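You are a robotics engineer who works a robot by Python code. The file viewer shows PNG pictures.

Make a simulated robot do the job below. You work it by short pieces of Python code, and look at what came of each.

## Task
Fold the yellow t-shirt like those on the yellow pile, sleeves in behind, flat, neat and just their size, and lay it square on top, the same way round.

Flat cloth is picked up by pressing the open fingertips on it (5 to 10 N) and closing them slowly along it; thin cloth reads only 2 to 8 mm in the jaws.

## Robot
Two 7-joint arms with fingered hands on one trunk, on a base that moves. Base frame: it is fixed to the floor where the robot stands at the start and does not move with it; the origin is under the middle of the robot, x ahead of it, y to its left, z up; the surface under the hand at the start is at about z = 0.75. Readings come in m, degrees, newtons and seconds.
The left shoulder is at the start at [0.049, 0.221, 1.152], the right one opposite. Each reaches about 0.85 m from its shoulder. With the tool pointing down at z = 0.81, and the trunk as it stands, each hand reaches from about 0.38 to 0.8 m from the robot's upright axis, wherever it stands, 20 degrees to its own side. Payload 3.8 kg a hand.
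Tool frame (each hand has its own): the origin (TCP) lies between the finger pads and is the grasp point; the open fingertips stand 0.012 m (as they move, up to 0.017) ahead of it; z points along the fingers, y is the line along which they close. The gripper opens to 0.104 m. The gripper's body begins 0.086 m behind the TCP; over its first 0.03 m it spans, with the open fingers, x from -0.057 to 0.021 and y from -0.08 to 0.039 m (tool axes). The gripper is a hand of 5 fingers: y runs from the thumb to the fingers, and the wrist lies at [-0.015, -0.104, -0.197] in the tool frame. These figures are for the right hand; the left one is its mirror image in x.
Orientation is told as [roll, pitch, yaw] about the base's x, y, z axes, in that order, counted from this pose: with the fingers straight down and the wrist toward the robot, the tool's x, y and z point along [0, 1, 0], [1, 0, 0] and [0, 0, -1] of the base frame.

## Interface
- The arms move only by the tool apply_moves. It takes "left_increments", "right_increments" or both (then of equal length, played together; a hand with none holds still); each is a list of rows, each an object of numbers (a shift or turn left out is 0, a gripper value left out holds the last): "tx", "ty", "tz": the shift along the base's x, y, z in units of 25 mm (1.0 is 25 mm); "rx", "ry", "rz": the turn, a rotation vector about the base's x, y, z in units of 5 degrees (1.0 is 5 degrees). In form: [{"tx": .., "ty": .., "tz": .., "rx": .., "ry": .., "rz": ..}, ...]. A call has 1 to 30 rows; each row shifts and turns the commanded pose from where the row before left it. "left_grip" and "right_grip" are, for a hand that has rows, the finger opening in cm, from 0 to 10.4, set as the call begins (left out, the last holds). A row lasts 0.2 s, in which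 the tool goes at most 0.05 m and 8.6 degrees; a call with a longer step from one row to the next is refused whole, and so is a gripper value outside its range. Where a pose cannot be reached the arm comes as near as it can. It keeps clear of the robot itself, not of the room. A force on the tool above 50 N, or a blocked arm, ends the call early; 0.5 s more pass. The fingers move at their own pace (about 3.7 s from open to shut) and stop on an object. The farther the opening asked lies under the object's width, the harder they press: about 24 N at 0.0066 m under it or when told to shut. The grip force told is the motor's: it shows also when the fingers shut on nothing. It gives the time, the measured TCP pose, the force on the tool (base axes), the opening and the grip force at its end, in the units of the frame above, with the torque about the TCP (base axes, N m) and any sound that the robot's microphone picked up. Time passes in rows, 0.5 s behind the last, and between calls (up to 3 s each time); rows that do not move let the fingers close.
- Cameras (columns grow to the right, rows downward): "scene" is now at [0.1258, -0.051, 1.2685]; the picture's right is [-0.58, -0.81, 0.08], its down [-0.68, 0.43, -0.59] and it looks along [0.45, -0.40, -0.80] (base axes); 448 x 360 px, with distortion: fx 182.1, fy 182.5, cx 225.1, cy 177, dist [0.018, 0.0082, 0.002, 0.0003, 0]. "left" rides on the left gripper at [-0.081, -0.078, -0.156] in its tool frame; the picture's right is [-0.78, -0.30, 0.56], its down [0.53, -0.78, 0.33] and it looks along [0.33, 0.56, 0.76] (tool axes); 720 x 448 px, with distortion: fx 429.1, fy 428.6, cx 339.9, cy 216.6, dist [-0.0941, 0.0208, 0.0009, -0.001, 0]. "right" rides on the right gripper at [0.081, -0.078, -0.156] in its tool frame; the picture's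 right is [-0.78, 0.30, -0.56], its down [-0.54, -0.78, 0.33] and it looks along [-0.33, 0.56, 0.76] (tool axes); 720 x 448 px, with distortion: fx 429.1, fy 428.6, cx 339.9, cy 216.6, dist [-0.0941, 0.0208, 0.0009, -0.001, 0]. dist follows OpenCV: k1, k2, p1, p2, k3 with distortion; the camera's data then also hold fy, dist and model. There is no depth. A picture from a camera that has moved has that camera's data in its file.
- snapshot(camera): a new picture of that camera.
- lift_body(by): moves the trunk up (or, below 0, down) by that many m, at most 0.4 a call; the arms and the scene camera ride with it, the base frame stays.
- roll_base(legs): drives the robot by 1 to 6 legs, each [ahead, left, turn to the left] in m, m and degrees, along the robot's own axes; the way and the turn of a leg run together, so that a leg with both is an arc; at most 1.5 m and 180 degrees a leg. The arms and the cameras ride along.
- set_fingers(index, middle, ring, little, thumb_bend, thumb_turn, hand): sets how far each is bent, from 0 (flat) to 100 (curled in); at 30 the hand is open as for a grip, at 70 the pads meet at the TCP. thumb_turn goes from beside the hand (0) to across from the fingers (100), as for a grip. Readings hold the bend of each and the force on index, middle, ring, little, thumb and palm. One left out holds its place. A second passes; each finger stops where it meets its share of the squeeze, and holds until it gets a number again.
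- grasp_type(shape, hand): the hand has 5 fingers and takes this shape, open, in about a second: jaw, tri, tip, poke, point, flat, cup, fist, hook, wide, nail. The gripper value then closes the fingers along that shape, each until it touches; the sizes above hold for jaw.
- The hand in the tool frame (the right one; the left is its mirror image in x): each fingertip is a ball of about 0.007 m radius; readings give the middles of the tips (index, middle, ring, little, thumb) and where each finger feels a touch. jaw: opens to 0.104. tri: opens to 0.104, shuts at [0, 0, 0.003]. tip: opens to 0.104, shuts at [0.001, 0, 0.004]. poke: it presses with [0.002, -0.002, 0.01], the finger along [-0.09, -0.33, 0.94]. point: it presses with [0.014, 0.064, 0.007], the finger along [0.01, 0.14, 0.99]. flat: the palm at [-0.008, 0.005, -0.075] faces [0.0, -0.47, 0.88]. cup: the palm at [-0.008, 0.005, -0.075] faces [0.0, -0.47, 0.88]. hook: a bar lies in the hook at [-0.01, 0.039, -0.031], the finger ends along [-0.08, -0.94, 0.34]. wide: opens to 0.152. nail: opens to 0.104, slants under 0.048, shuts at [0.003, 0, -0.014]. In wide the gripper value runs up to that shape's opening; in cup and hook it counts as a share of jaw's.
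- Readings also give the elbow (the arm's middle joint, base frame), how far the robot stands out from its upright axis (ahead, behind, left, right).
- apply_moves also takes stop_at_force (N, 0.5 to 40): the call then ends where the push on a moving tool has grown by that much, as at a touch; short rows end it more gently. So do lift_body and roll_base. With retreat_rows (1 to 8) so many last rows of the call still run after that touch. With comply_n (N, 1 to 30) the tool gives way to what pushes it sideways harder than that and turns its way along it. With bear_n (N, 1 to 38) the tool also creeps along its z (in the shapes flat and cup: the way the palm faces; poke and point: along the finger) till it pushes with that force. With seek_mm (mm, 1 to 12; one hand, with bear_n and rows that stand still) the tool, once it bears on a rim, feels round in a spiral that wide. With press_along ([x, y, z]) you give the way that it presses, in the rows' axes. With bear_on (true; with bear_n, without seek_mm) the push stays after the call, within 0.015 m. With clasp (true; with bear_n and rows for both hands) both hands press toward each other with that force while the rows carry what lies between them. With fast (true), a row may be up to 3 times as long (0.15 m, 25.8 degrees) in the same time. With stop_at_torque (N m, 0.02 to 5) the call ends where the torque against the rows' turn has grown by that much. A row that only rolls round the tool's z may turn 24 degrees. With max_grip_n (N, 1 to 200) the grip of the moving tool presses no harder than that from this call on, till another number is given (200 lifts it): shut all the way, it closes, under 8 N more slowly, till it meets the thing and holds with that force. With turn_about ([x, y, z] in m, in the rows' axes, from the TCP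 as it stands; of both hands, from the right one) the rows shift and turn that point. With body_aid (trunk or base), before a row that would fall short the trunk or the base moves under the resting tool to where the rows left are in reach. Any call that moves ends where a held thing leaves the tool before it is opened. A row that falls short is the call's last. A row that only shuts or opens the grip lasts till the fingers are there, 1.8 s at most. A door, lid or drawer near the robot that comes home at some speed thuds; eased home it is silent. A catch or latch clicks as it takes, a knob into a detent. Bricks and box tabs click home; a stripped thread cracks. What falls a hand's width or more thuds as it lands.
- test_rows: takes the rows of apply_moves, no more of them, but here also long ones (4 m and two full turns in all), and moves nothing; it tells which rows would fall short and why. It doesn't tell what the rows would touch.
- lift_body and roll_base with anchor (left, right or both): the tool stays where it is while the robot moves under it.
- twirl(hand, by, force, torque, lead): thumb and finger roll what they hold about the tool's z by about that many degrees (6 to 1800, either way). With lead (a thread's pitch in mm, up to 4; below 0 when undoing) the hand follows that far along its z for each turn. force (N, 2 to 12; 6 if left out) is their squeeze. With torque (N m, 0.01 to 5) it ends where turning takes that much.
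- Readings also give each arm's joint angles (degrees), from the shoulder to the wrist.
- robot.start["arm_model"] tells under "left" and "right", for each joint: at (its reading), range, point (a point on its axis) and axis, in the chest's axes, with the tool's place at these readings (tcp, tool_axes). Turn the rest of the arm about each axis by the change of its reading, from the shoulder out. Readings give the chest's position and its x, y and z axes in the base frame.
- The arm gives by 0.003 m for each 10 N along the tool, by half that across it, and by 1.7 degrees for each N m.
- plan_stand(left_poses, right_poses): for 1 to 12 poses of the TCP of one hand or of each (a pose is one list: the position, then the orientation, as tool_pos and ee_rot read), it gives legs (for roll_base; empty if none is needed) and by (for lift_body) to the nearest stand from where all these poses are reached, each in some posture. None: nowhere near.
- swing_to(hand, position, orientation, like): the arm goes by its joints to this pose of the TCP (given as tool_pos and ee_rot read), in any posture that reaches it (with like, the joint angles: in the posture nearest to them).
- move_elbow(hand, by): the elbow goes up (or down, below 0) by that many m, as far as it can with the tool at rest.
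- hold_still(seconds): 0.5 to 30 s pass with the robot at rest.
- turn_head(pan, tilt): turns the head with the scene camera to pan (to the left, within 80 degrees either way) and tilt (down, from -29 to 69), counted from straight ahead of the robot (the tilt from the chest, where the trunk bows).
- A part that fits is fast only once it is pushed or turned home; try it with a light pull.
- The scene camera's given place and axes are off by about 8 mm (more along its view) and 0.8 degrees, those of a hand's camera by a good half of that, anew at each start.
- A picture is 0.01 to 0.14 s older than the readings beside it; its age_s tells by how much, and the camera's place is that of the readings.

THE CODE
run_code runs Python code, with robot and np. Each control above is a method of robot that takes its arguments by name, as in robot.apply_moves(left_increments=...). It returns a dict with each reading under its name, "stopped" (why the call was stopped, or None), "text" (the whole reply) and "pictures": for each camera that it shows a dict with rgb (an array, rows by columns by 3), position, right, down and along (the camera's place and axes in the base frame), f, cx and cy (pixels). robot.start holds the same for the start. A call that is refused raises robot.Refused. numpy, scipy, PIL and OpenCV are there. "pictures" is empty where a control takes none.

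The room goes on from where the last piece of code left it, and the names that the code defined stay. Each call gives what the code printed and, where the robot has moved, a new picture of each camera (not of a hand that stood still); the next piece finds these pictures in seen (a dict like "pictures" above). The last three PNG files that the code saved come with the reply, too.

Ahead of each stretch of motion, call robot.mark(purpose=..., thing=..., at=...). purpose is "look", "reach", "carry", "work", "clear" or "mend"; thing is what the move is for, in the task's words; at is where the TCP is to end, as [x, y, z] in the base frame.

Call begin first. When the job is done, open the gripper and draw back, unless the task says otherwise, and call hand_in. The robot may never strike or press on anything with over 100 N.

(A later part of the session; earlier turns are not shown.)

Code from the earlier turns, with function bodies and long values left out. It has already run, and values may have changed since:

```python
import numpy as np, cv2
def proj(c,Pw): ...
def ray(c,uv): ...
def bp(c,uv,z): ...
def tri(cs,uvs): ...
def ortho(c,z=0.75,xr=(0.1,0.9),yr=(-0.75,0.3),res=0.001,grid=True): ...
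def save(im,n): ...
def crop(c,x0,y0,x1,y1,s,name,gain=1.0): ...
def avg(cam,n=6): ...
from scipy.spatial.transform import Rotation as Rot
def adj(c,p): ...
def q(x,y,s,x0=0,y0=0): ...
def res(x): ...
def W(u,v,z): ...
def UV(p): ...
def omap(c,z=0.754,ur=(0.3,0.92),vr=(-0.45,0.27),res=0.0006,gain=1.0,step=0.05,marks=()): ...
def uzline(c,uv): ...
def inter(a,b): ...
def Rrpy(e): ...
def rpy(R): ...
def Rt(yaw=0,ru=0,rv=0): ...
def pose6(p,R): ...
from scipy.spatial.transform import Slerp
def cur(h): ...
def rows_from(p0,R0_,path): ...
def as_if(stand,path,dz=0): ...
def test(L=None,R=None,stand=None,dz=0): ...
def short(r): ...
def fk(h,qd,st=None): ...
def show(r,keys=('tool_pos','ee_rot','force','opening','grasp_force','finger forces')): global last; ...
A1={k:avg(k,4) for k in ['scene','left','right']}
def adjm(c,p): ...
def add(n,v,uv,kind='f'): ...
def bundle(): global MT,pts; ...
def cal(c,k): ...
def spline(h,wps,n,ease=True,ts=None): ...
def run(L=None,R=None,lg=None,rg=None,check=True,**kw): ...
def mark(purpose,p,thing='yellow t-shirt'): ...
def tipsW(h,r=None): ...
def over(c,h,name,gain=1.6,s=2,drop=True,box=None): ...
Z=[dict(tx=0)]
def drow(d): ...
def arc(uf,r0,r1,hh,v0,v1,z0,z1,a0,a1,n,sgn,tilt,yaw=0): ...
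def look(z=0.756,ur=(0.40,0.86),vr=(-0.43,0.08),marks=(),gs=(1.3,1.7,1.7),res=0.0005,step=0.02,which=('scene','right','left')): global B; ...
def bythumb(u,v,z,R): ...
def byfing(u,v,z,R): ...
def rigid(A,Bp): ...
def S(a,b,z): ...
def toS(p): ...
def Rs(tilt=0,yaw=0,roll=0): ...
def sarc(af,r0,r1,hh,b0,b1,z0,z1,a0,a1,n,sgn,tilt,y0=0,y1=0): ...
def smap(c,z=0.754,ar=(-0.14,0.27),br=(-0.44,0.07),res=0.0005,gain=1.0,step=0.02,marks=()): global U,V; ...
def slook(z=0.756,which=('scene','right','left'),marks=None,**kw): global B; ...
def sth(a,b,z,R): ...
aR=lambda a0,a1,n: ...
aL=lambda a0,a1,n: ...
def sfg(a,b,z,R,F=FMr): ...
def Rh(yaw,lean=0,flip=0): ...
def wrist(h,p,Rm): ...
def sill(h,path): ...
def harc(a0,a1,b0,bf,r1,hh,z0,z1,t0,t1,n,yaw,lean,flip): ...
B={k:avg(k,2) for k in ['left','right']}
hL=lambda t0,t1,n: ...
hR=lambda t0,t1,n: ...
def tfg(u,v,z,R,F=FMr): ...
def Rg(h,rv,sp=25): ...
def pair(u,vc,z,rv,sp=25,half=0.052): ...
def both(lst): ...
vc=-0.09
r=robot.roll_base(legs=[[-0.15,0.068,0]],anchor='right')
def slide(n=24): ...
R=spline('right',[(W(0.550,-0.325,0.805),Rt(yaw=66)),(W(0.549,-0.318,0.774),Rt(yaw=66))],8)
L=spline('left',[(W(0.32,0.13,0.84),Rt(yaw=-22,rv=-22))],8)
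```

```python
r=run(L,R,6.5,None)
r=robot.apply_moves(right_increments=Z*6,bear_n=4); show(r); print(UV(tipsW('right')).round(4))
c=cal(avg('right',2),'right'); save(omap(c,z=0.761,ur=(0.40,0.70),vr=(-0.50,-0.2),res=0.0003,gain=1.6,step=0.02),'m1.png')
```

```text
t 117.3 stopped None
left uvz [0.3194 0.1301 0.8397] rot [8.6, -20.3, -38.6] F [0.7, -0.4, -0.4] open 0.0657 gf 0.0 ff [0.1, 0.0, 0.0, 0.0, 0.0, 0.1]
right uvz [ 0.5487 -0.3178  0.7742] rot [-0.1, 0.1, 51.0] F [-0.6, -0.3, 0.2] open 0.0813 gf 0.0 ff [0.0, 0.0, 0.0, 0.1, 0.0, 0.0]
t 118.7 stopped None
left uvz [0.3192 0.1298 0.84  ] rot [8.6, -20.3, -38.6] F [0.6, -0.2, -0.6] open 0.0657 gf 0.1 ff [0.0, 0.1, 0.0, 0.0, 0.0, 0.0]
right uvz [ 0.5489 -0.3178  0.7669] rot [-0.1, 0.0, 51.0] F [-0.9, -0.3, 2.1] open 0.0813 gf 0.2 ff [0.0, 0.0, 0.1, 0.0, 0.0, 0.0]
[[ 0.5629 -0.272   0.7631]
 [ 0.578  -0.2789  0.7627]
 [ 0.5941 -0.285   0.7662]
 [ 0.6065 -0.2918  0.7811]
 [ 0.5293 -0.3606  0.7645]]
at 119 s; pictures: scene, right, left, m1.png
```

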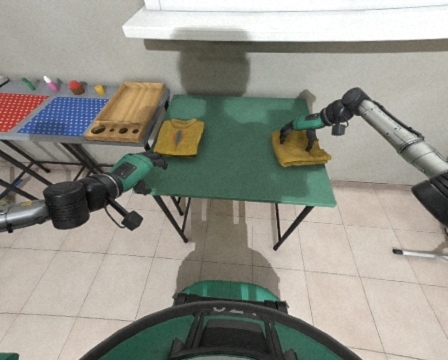

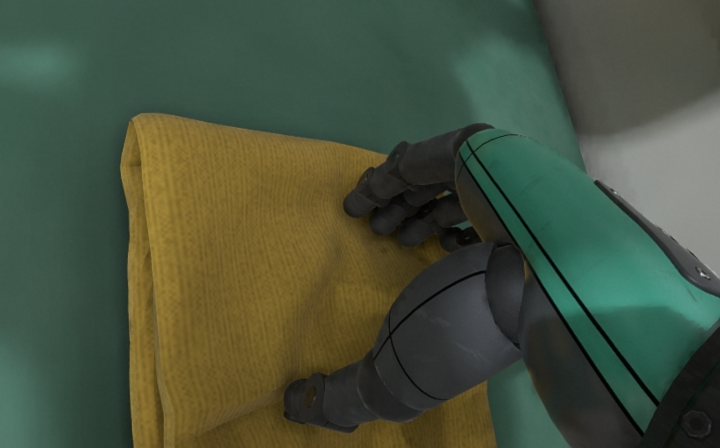

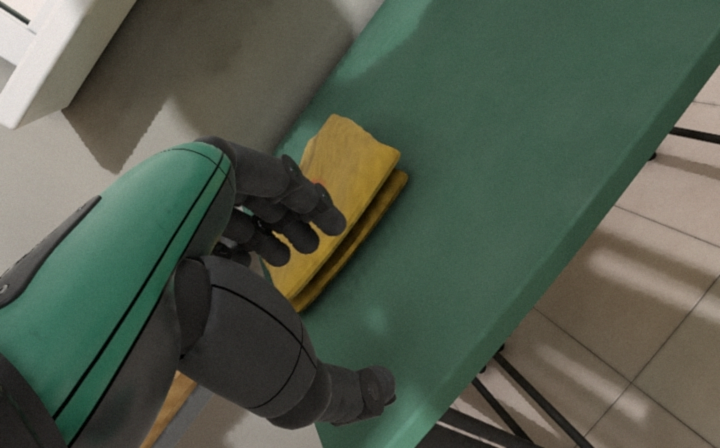

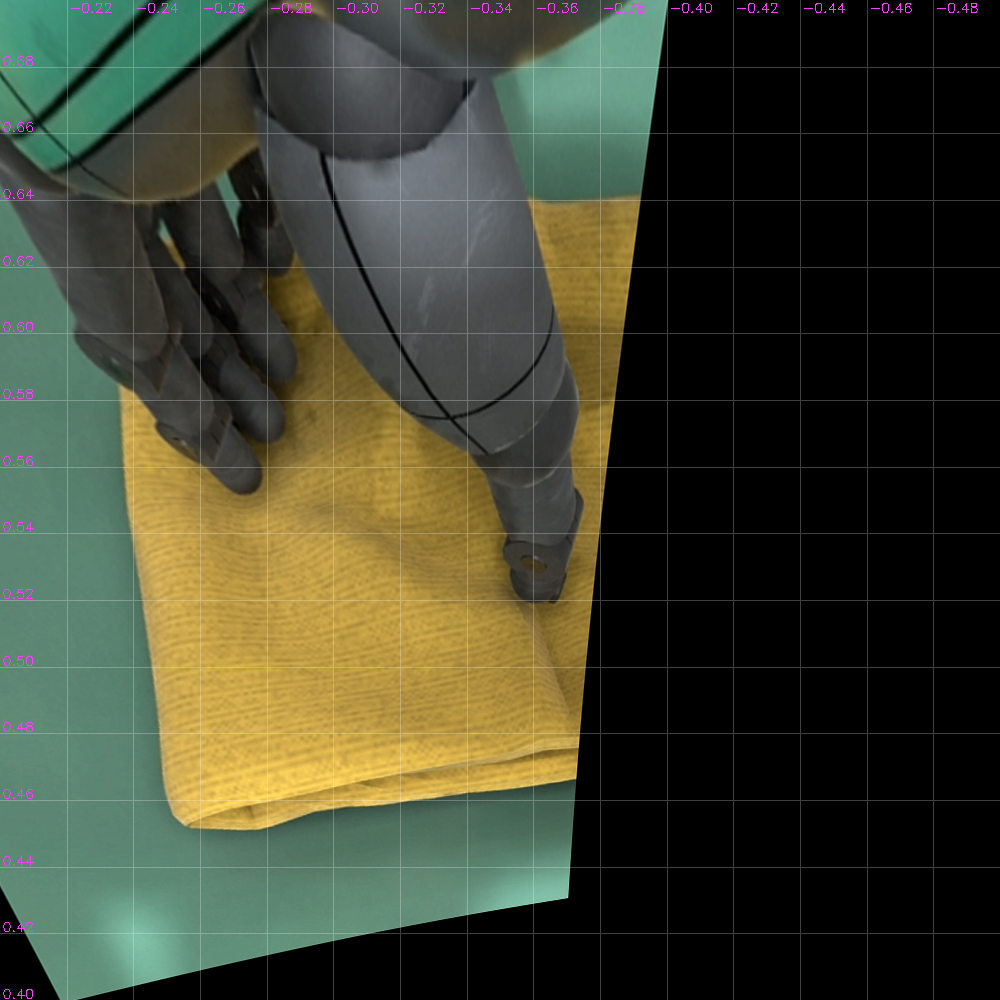

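```python
z0=cur('right')[0][2]
R=[(np.array([p[0],p[1],z0]),Rm) for p,Rm in slide(24)]
mark('carry',R[-1][0])
r=run(None,R,bear_n=4)
print(UV(tipsW('right')).round(4))
look(z=0.76,ur=(0.22,0.54),vr=(-0.26,0.08),res=0.0004,which=('scene','right','left'))
```

```text
t 124.2 stopped None
left uvz [0.3193 0.1297 0.84  ] rot [8.6, -20.3, -38.6] F [0.7, -0.3, -0.6] open 0.0657 gf 0.1 ff [0.1, 0.1, 0.1, 0.0, 0.0, 0.1]
right uvz [ 0.3788 -0.0998  0.7639] rot [0.3, -0.2, -44.6] F [0.9, -1.3, 4.4] open 0.0802 gf 0.2 ff [0.0, 0.0, 0.0, 0.0, 0.0, 0.0]
[[ 0.423  -0.1182  0.7603]
 [ 0.4147 -0.1325  0.7598]
 [ 0.407  -0.1479  0.7632]
 [ 0.3989 -0.1597  0.7779]
 [ 0.3381 -0.0747  0.7606]]
at 125 s; pictures: scene, right, m_scene.png, m_right.png, m_left.png
```

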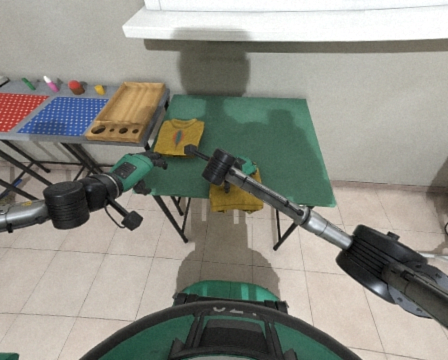

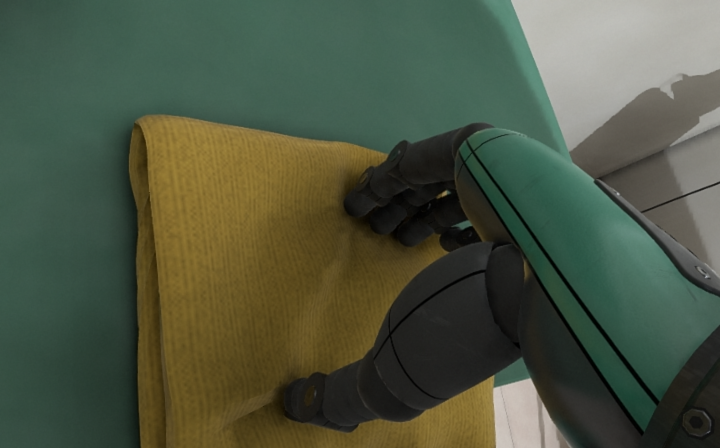

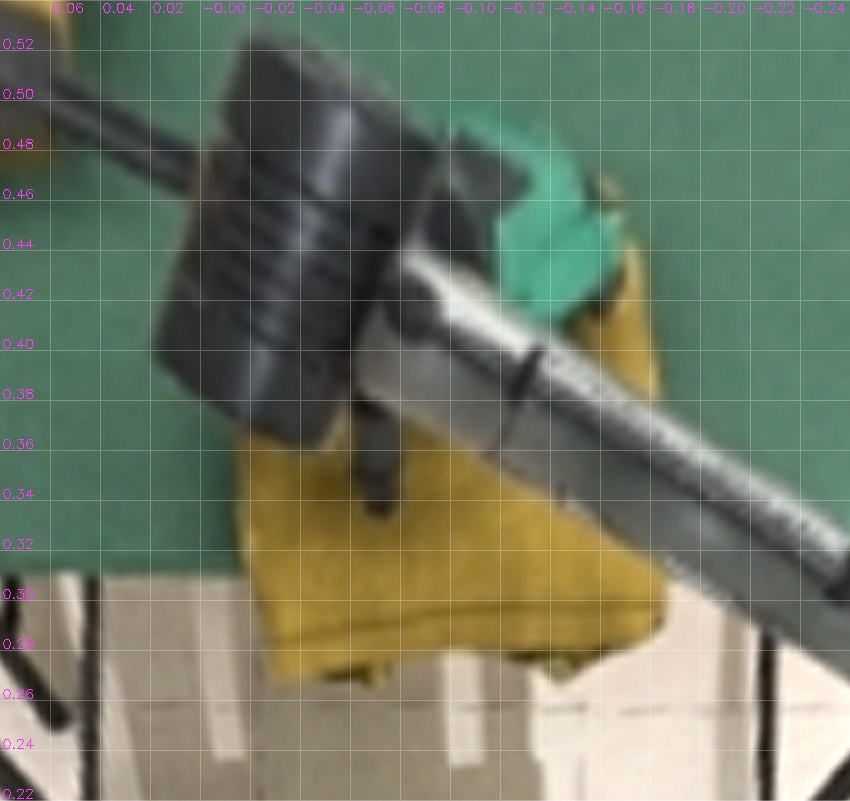

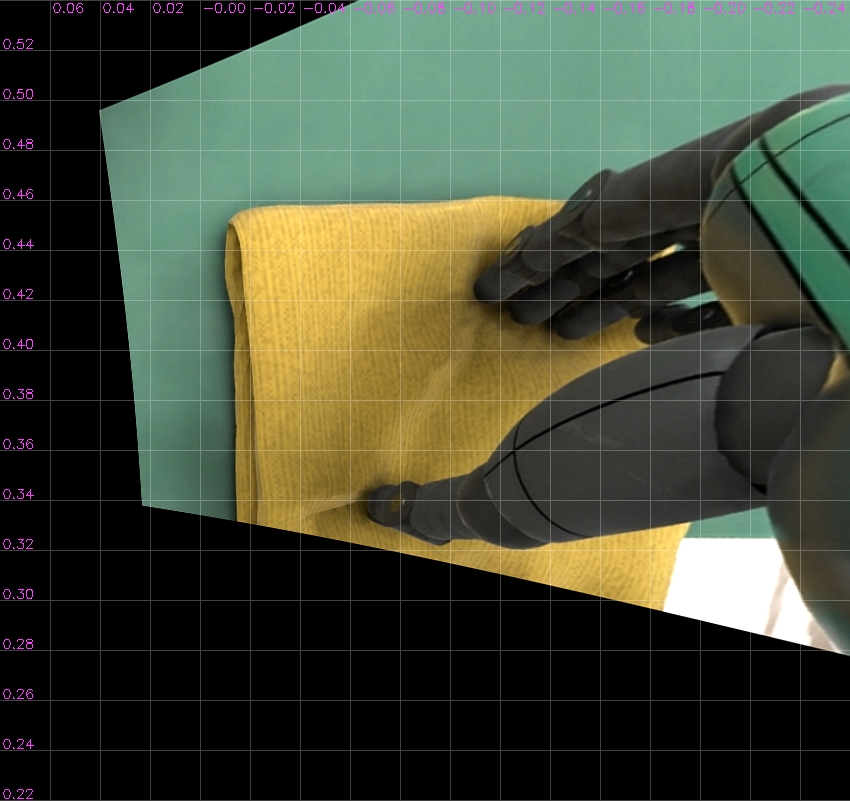

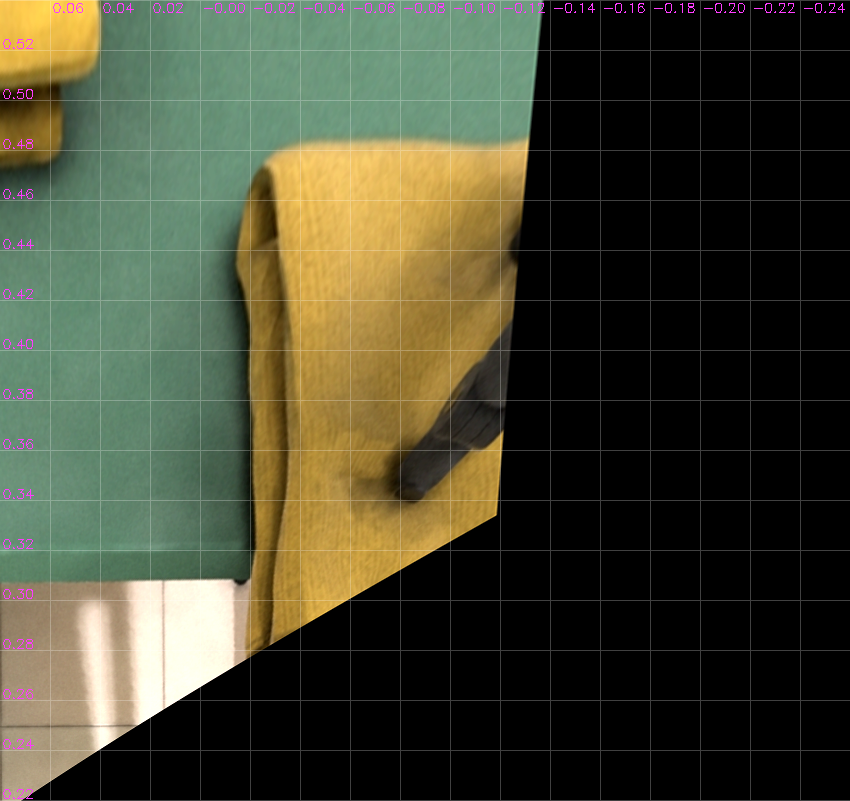

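```python
vc=-0.104
(pl,Rl),(pr,Rr_)=pair(0.238,vc,0.768,-45,half=0.055)
R=spline('right',[(W(0.377,-0.102,0.80),Rt(yaw=-28)),(W(0.31,-0.14,0.825),Rot.from_matrix([Rt(yaw=-30)]).as_matrix()[0] if False else Slerp([0,1],Rot.from_matrix([Rt(yaw=-30),Rr_]))(0.5).as_matrix()),(W(0.25,-0.16,0.805),Slerp([0,1],Rot.from_matrix([Rt(yaw=-30),Rr_]))(0.88).as_matrix()),(pr,Rr_)],20,ts=[0,0.13,0.5,0.8,1])
L=spline('left',[(W(0.29,0.11,0.835),Slerp([0,1],Rot.from_matrix([cur('left')[1],Rl]))(0.3).as_matrix()),(W(0.245,0.02,0.805),Slerp([0,1],Rot.from_matrix([cur('left')[1],Rl]))(0.75).as_matrix()),(pl,Rl)],20,ts=[0,0.4,0.72,1])
for h,path in (('right',R),('left',L)):
    print(h,[tuple(UV(p+Rm@np.array([0,-0.045,0.003]))[[0,2]].round(3)) for p,Rm in path[::2]])
mark('reach',pr)
r=run(L,R,None,6.5)
if r:
    B={k:cal(avg(k,3),k) for k in ('scene','left','right')}
    over(B['left'],'left','c1.png',s=2,gain=1.4,drop=False); over(B['right'],'right','c2.png',s=2,gain=1.4,drop=False)
    save(omap(B['scene'],z=0.76,ur=(0.20,0.54),vr=(-0.26,0.08),res=0.0004,gain=1.3,step=0.02),'m1.png')
```

```text
right [(np.float64(0.339), np.float64(0.77)), (np.float64(0.338), np.float64(0.792)), (np.float64(0.331), np.float64(0.802)), (np.float64(0.311), np.float64(0.807)), (np.float64(0.283), np.float64(0.808)), (np.float64(0.257), np.float64(0.802)), (np.float64(0.231), np.float64(0.789)), (np.float64(0.217), np.float64(0.774)), (np.float64(0.211), np.float64(0.758)), (np.float64(0.208), np.float64(0.741))]
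left [(np.float64(0.281), np.float64(0.821)), (np.float64(0.279), np.float64(0.82)), (np.float64(0.272), np.float64(0.817)), (np.float64(0.263), np.float64(0.814)), (np.float64(0.25), np.float64(0.809)), (np.float64(0.231), np.float64(0.795)), (np.float64(0.215), np.float64(0.778)), (np.float64(0.209), np.float64(0.763)), (np.float64(0.207), np.float64(0.75)), (np.float64(0.207), np.float64(0.739))]
t 129.1 stopped None
left uvz [ 0.2388 -0.0486  0.7678] rot [-24.9, -45.0, -14.9] F [1.1, 0.4, -0.6] open 0.0657 gf 0.0 ff [0.1, 0.1, 0.0, 0.0, 0.0, 0.1]
right uvz [ 0.2376 -0.1596  0.7659] rot [24.8, -44.8, -15.2] F [-0.8, -0.3, 1.0] open 0.0654 gf 0.2 ff [0.0, 0.0, 0.0, 0.0, 0.0, 0.0]
at 129 s; pictures: scene, right, left, c1.png, c2.png, m1.png
```

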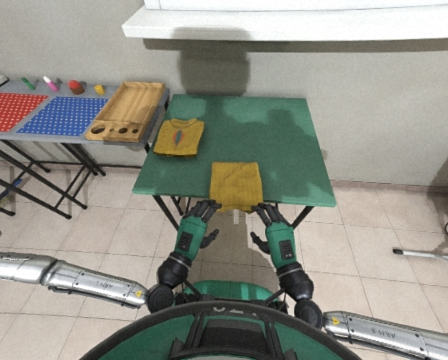

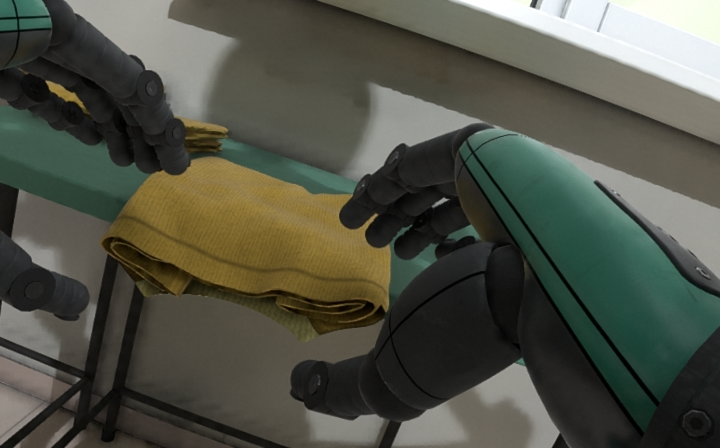

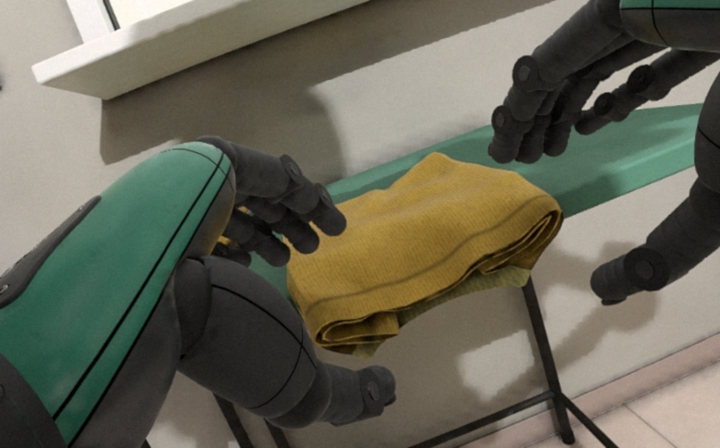

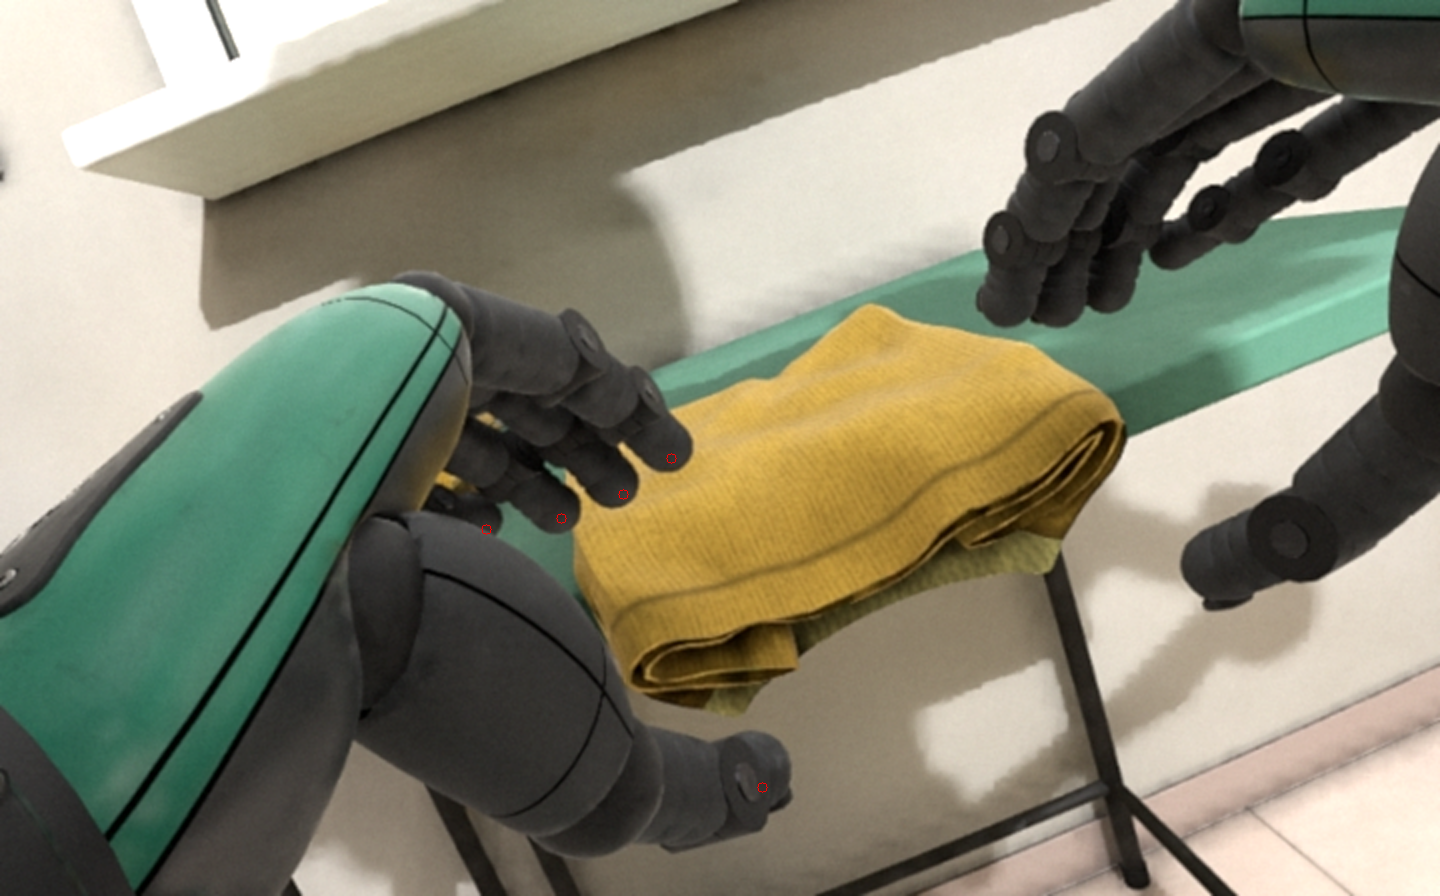

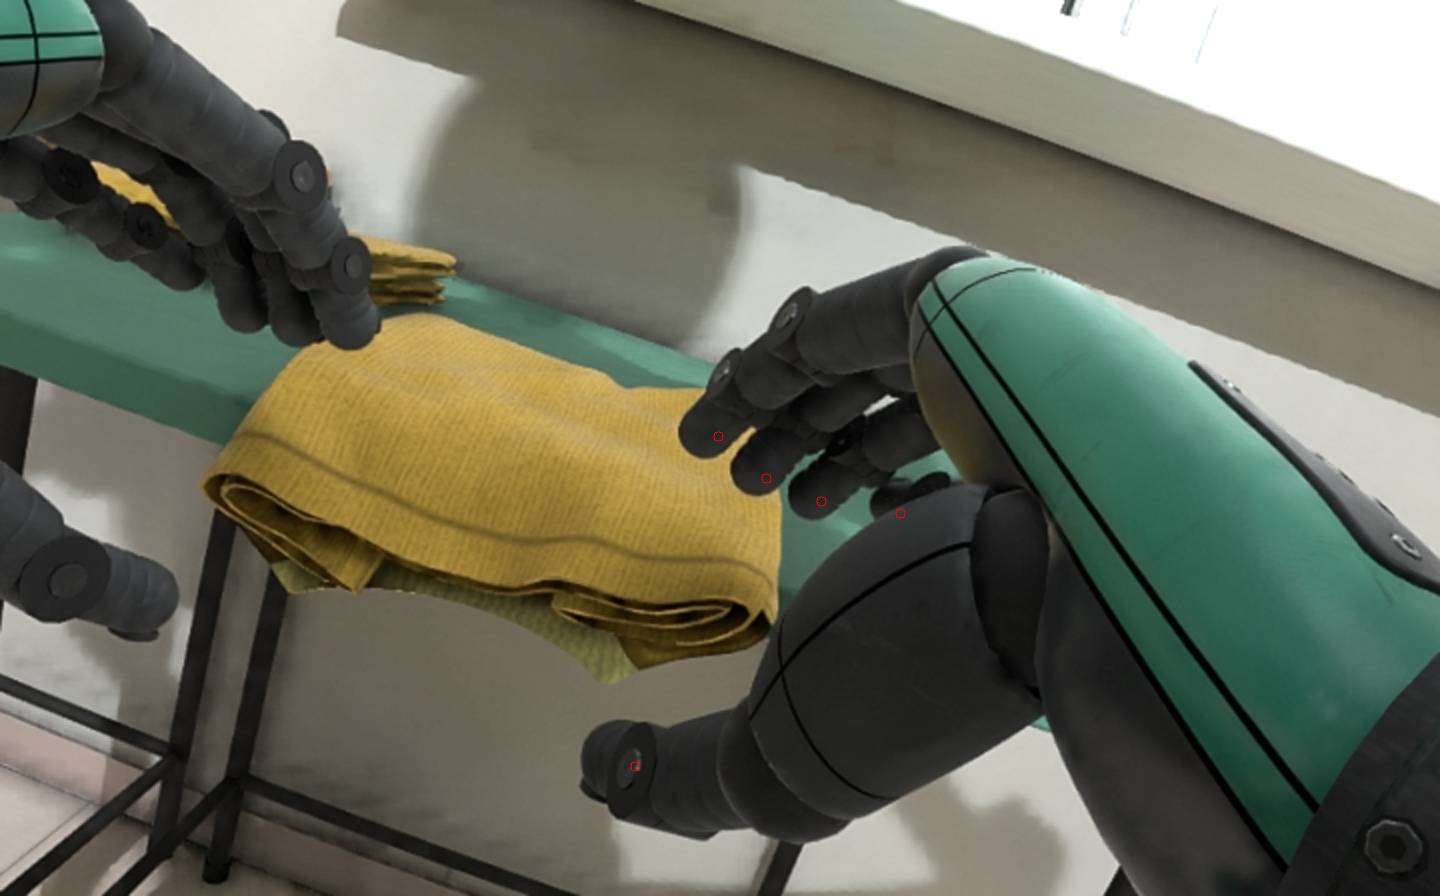

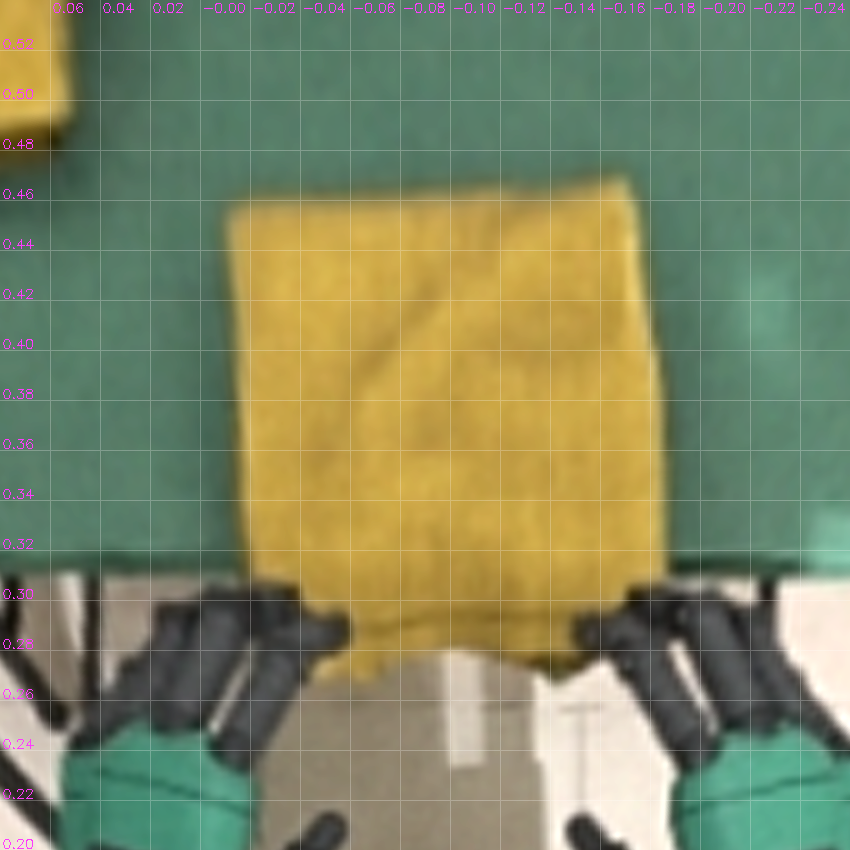

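```python
for n,a,b in [('collarL',(738,714),(288,593)),('collarR',(1048,573),(611,684)),('flapL',(797,668),(356,592)),('flapR',(968,548),(558,612)),('hemL',(630,683),(203,486)),('hemR',(1124,425),(772,610)),('neckR',(1062,540),(640,668))]:
    p,e=tri([B['left'],B['right']],[q(*a,2),q(*b,2)]); print(n,UV(p).round(4),np.round(e,4))
for k,xy in (('left',(1300,300)),('right',(100,335))): print('table edge',k,[UV(bp(B[k],[q(*xy,2)],z)[0]).round(3) for z in (0.747,0.75)])
# sill from below
print('sill low front',inter(uzline(B['left'],q(75,166,2)),uzline(cal(A1['left'],'left'),q(640,10,2))))
for h in ('left','right'): print(UV(tipsW(h)).round(3))
```

```text
collarL [ 0.292  -0.048   0.7034] [0.0052 0.0052]
collarR [ 0.2882 -0.1492  0.7139] [0.004 0.004]
flapL [ 0.2895 -0.0691  0.7127] [0.0047 0.0047]
flapR [ 0.2881 -0.1278  0.7301] [0.0046 0.0046]
hemL [ 0.2743 -0.0241  0.7342] [0.0046 0.0046]
hemR [ 0.2936 -0.1854  0.7486] [0.0024 0.0024]
neckR [ 0.2869 -0.1553  0.7227] [0.0042 0.0042]
table edge left [array([ 0.361, -0.306,  0.747]), array([ 0.351, -0.298,  0.75 ])]
table edge right [array([0.311, 0.045, 0.747]), array([0.303, 0.038, 0.75 ])]
sill low front [0.69329698 1.04614772]
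[[ 0.267 -0.056  0.795]
 [ 0.272 -0.041  0.789]
 [ 0.275 -0.024  0.788]
 [ 0.274 -0.005  0.793]
 [ 0.213 -0.05   0.737]]
[[ 0.267 -0.153  0.794]
 [ 0.271 -0.168  0.787]
 [ 0.274 -0.184  0.786]
 [ 0.272 -0.203  0.79 ]
 [ 0.211 -0.159  0.736]]
at 129 s; pictures: none, as the robot has not moved
```

```python
TW=np.array([0,-0.0595,0.002])
def tp(h,u,v,z,rv,T=TW,sp=25):
    Rm=Rg(h,rv,sp); return (W(u,v,z)-Rm@T,Rm)
vL,vR=-0.049,-0.159
L=spline('left',[tp('left',0.222,vL,0.712,-48),tp('left',0.255,vL,0.694,-52),tp('left',0.306,vL,0.692,-52)],14,ts=[0,0.35,0.62,1])
R=spline('right',[tp('right',0.222,vR,0.712,-48),tp('right',0.255,vR,0.695,-52),tp('right',0.305,vR,0.693,-52)],14,ts=[0,0.35,0.62,1])
print([tuple(UV(p+Rm@np.array([0.028,0.06,0]))[[0,2]].round(3)) for p,Rm in L[::2]+L[-1:]])
mark('reach',R[-1][0])
r=run(L,R,10.4,10.4)
def hands(g=1.5):
    global B
    B={k:cal(avg(k,2),k) for k in ('left','right')}
    crop(B['left'],150,100,720,448,2.5,'c1.png',g); crop(B['right'],0,100,570,448,2.5,'c2.png',g)
if r:
    hands()
    for h in ('left','right'): print(UV(tipsW(h)).round(3))
```

```text
[(np.float64(0.291), np.float64(0.802)), (np.float64(0.297), np.float64(0.799)), (np.float64(0.307), np.float64(0.795)), (np.float64(0.323), np.float64(0.786)), (np.float64(0.344), np.float64(0.781)), (np.float64(0.364), np.float64(0.78)), (np.float64(0.381), np.float64(0.78)), (np.float64(0.387), np.float64(0.78))]
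t 132.4 stopped None
left uvz [ 0.3408 -0.0488  0.7401] rot [-25.2, -51.9, -14.8] F [1.0, 0.2, -0.6] open 0.0958 gf 0.1 ff [0.0, 0.1, 0.0, 0.0, 0.0, 0.0]
right uvz [ 0.3403 -0.1594  0.7408] rot [24.7, -51.8, -14.3] F [-0.9, -0.1, 1.1] open 0.0977 gf 0.1 ff [0.0, 0.1, 0.0, 0.0, 0.0, 0.0]
[[ 0.376 -0.056  0.785]
 [ 0.384 -0.041  0.781]
 [ 0.387 -0.024  0.78 ]
 [ 0.377 -0.002  0.784]
 [ 0.304 -0.049  0.692]]
[[ 0.376 -0.152  0.786]
 [ 0.384 -0.167  0.782]
 [ 0.386 -0.184  0.78 ]
 [ 0.378 -0.206  0.785]
 [ 0.304 -0.159  0.693]]
at 135 s; pictures: scene, right, left, c1.png, c2.png
```

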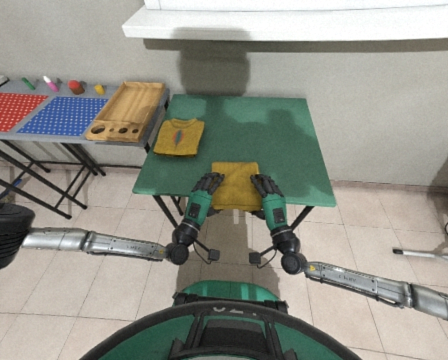

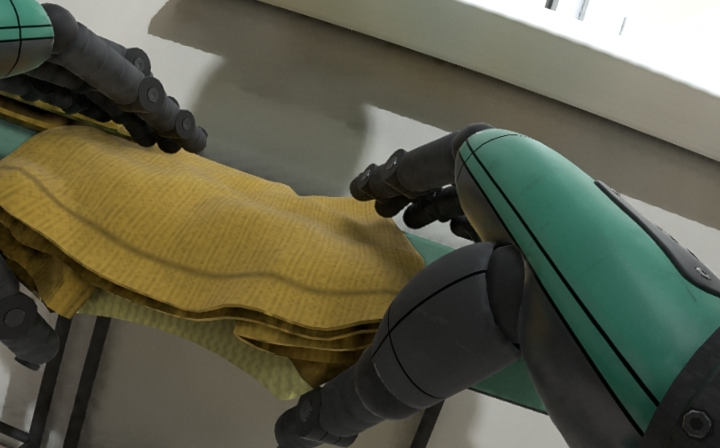

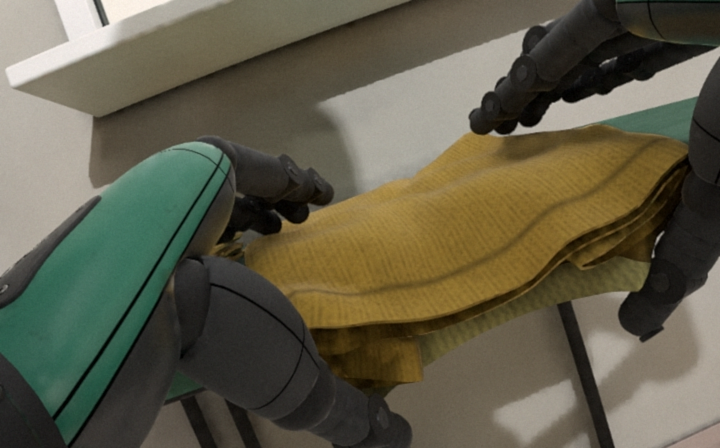

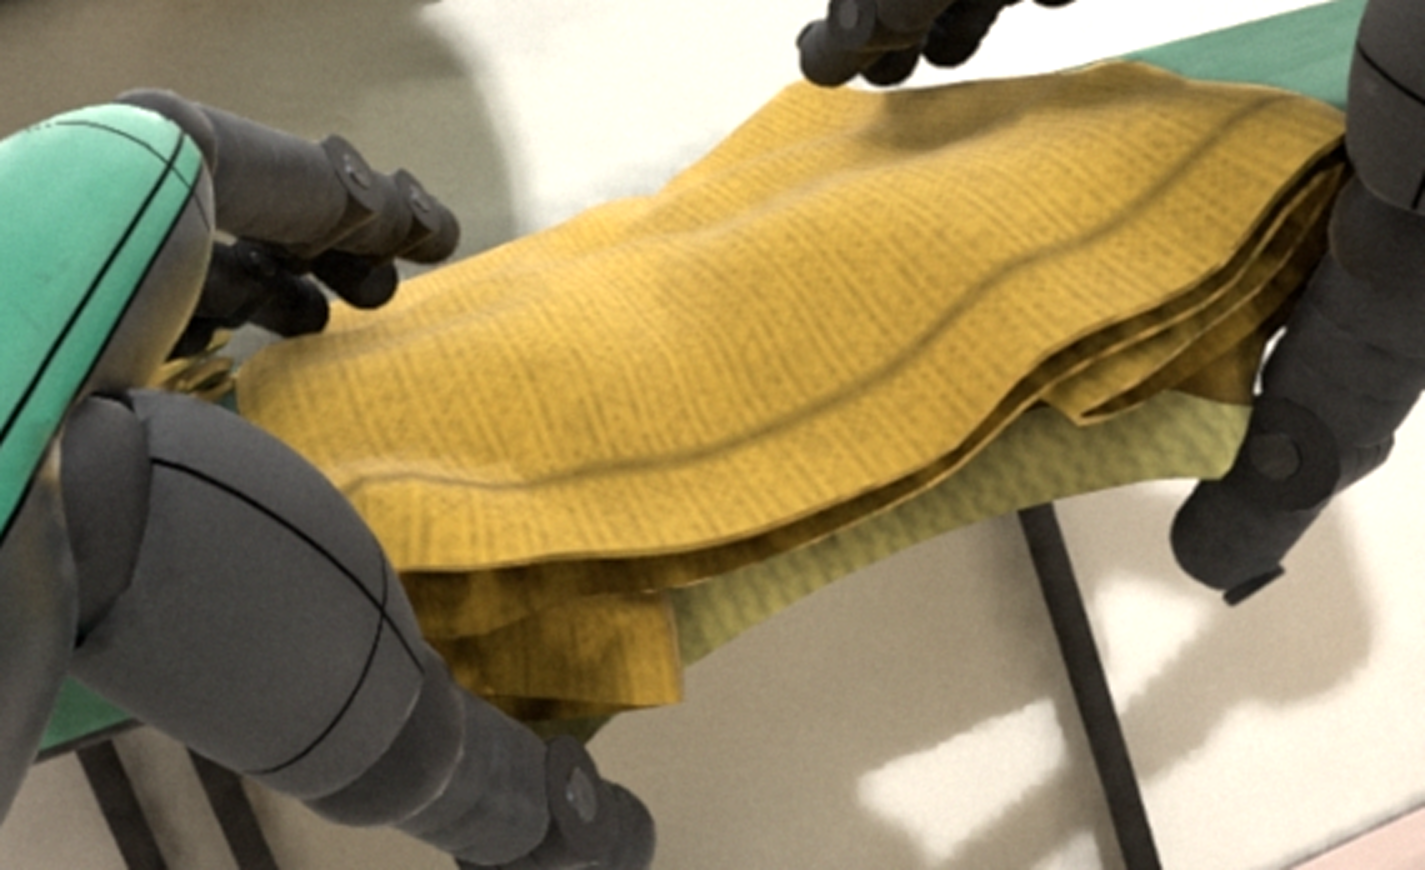

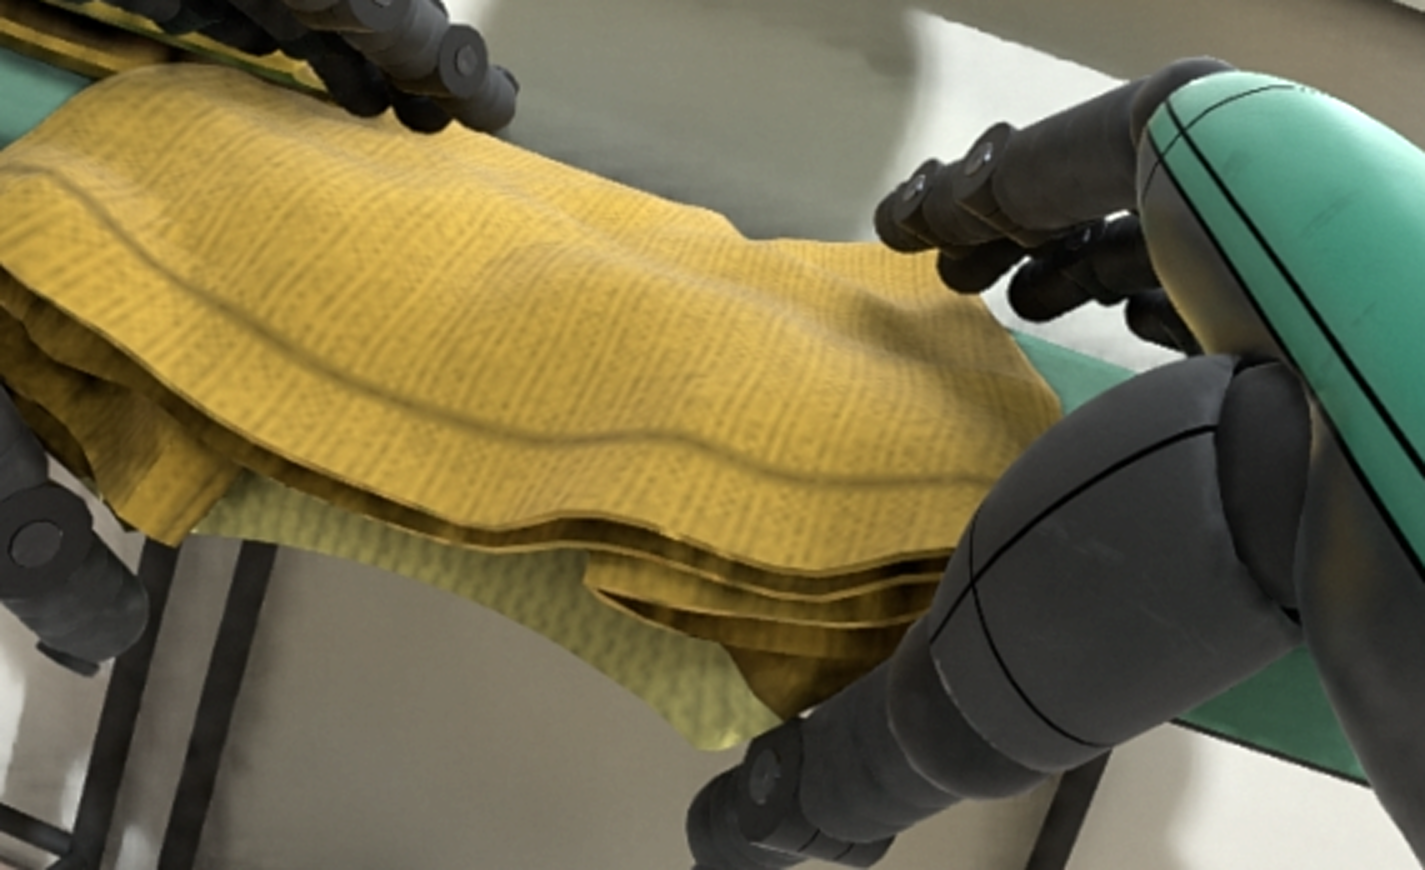

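```python
T65=np.array([0,-0.040,0.003]); T30=np.array([0,-0.0225,0.003])
L=spline('left',[tp('left',0.304,vL,0.722,-52,T65)],7,ease=False); R=spline('right',[tp('right',0.303,vR,0.720,-52,T65)],7,ease=False)
mark('reach',W(0.300,vR,0.760))
r=run(L,R,6.5,6.5)
hands()
for h in ('left','right'): print(UV(tipsW(h)).round(3))
```

```text
t 138.4 stopped None
left uvz [ 0.3272 -0.0471  0.7559] rot [-25.1, -51.8, -14.8] F [1.4, -0.1, -0.7] open 0.0433 gf 1.4 ff [0.0, 0.0, 0.0, 0.0, 0.1, 0.1]
right uvz [ 0.3251 -0.1614  0.7541] rot [25.1, -52.1, -14.9] F [-0.9, -0.2, 1.0] open 0.0452 gf 1.2 ff [0.0, 0.0, 0.1, 0.0, 0.0, 0.0]
[[ 0.345 -0.054  0.779]
 [ 0.352 -0.039  0.774]
 [ 0.353 -0.021  0.769]
 [ 0.35  -0.004  0.773]
 [ 0.313 -0.048  0.735]]
[[ 0.346 -0.155  0.779]
 [ 0.351 -0.17   0.773]
 [ 0.352 -0.185  0.769]
 [ 0.349 -0.205  0.772]
 [ 0.311 -0.161  0.732]]
at 138 s; pictures: scene, right, left, c1.png, c2.png
```

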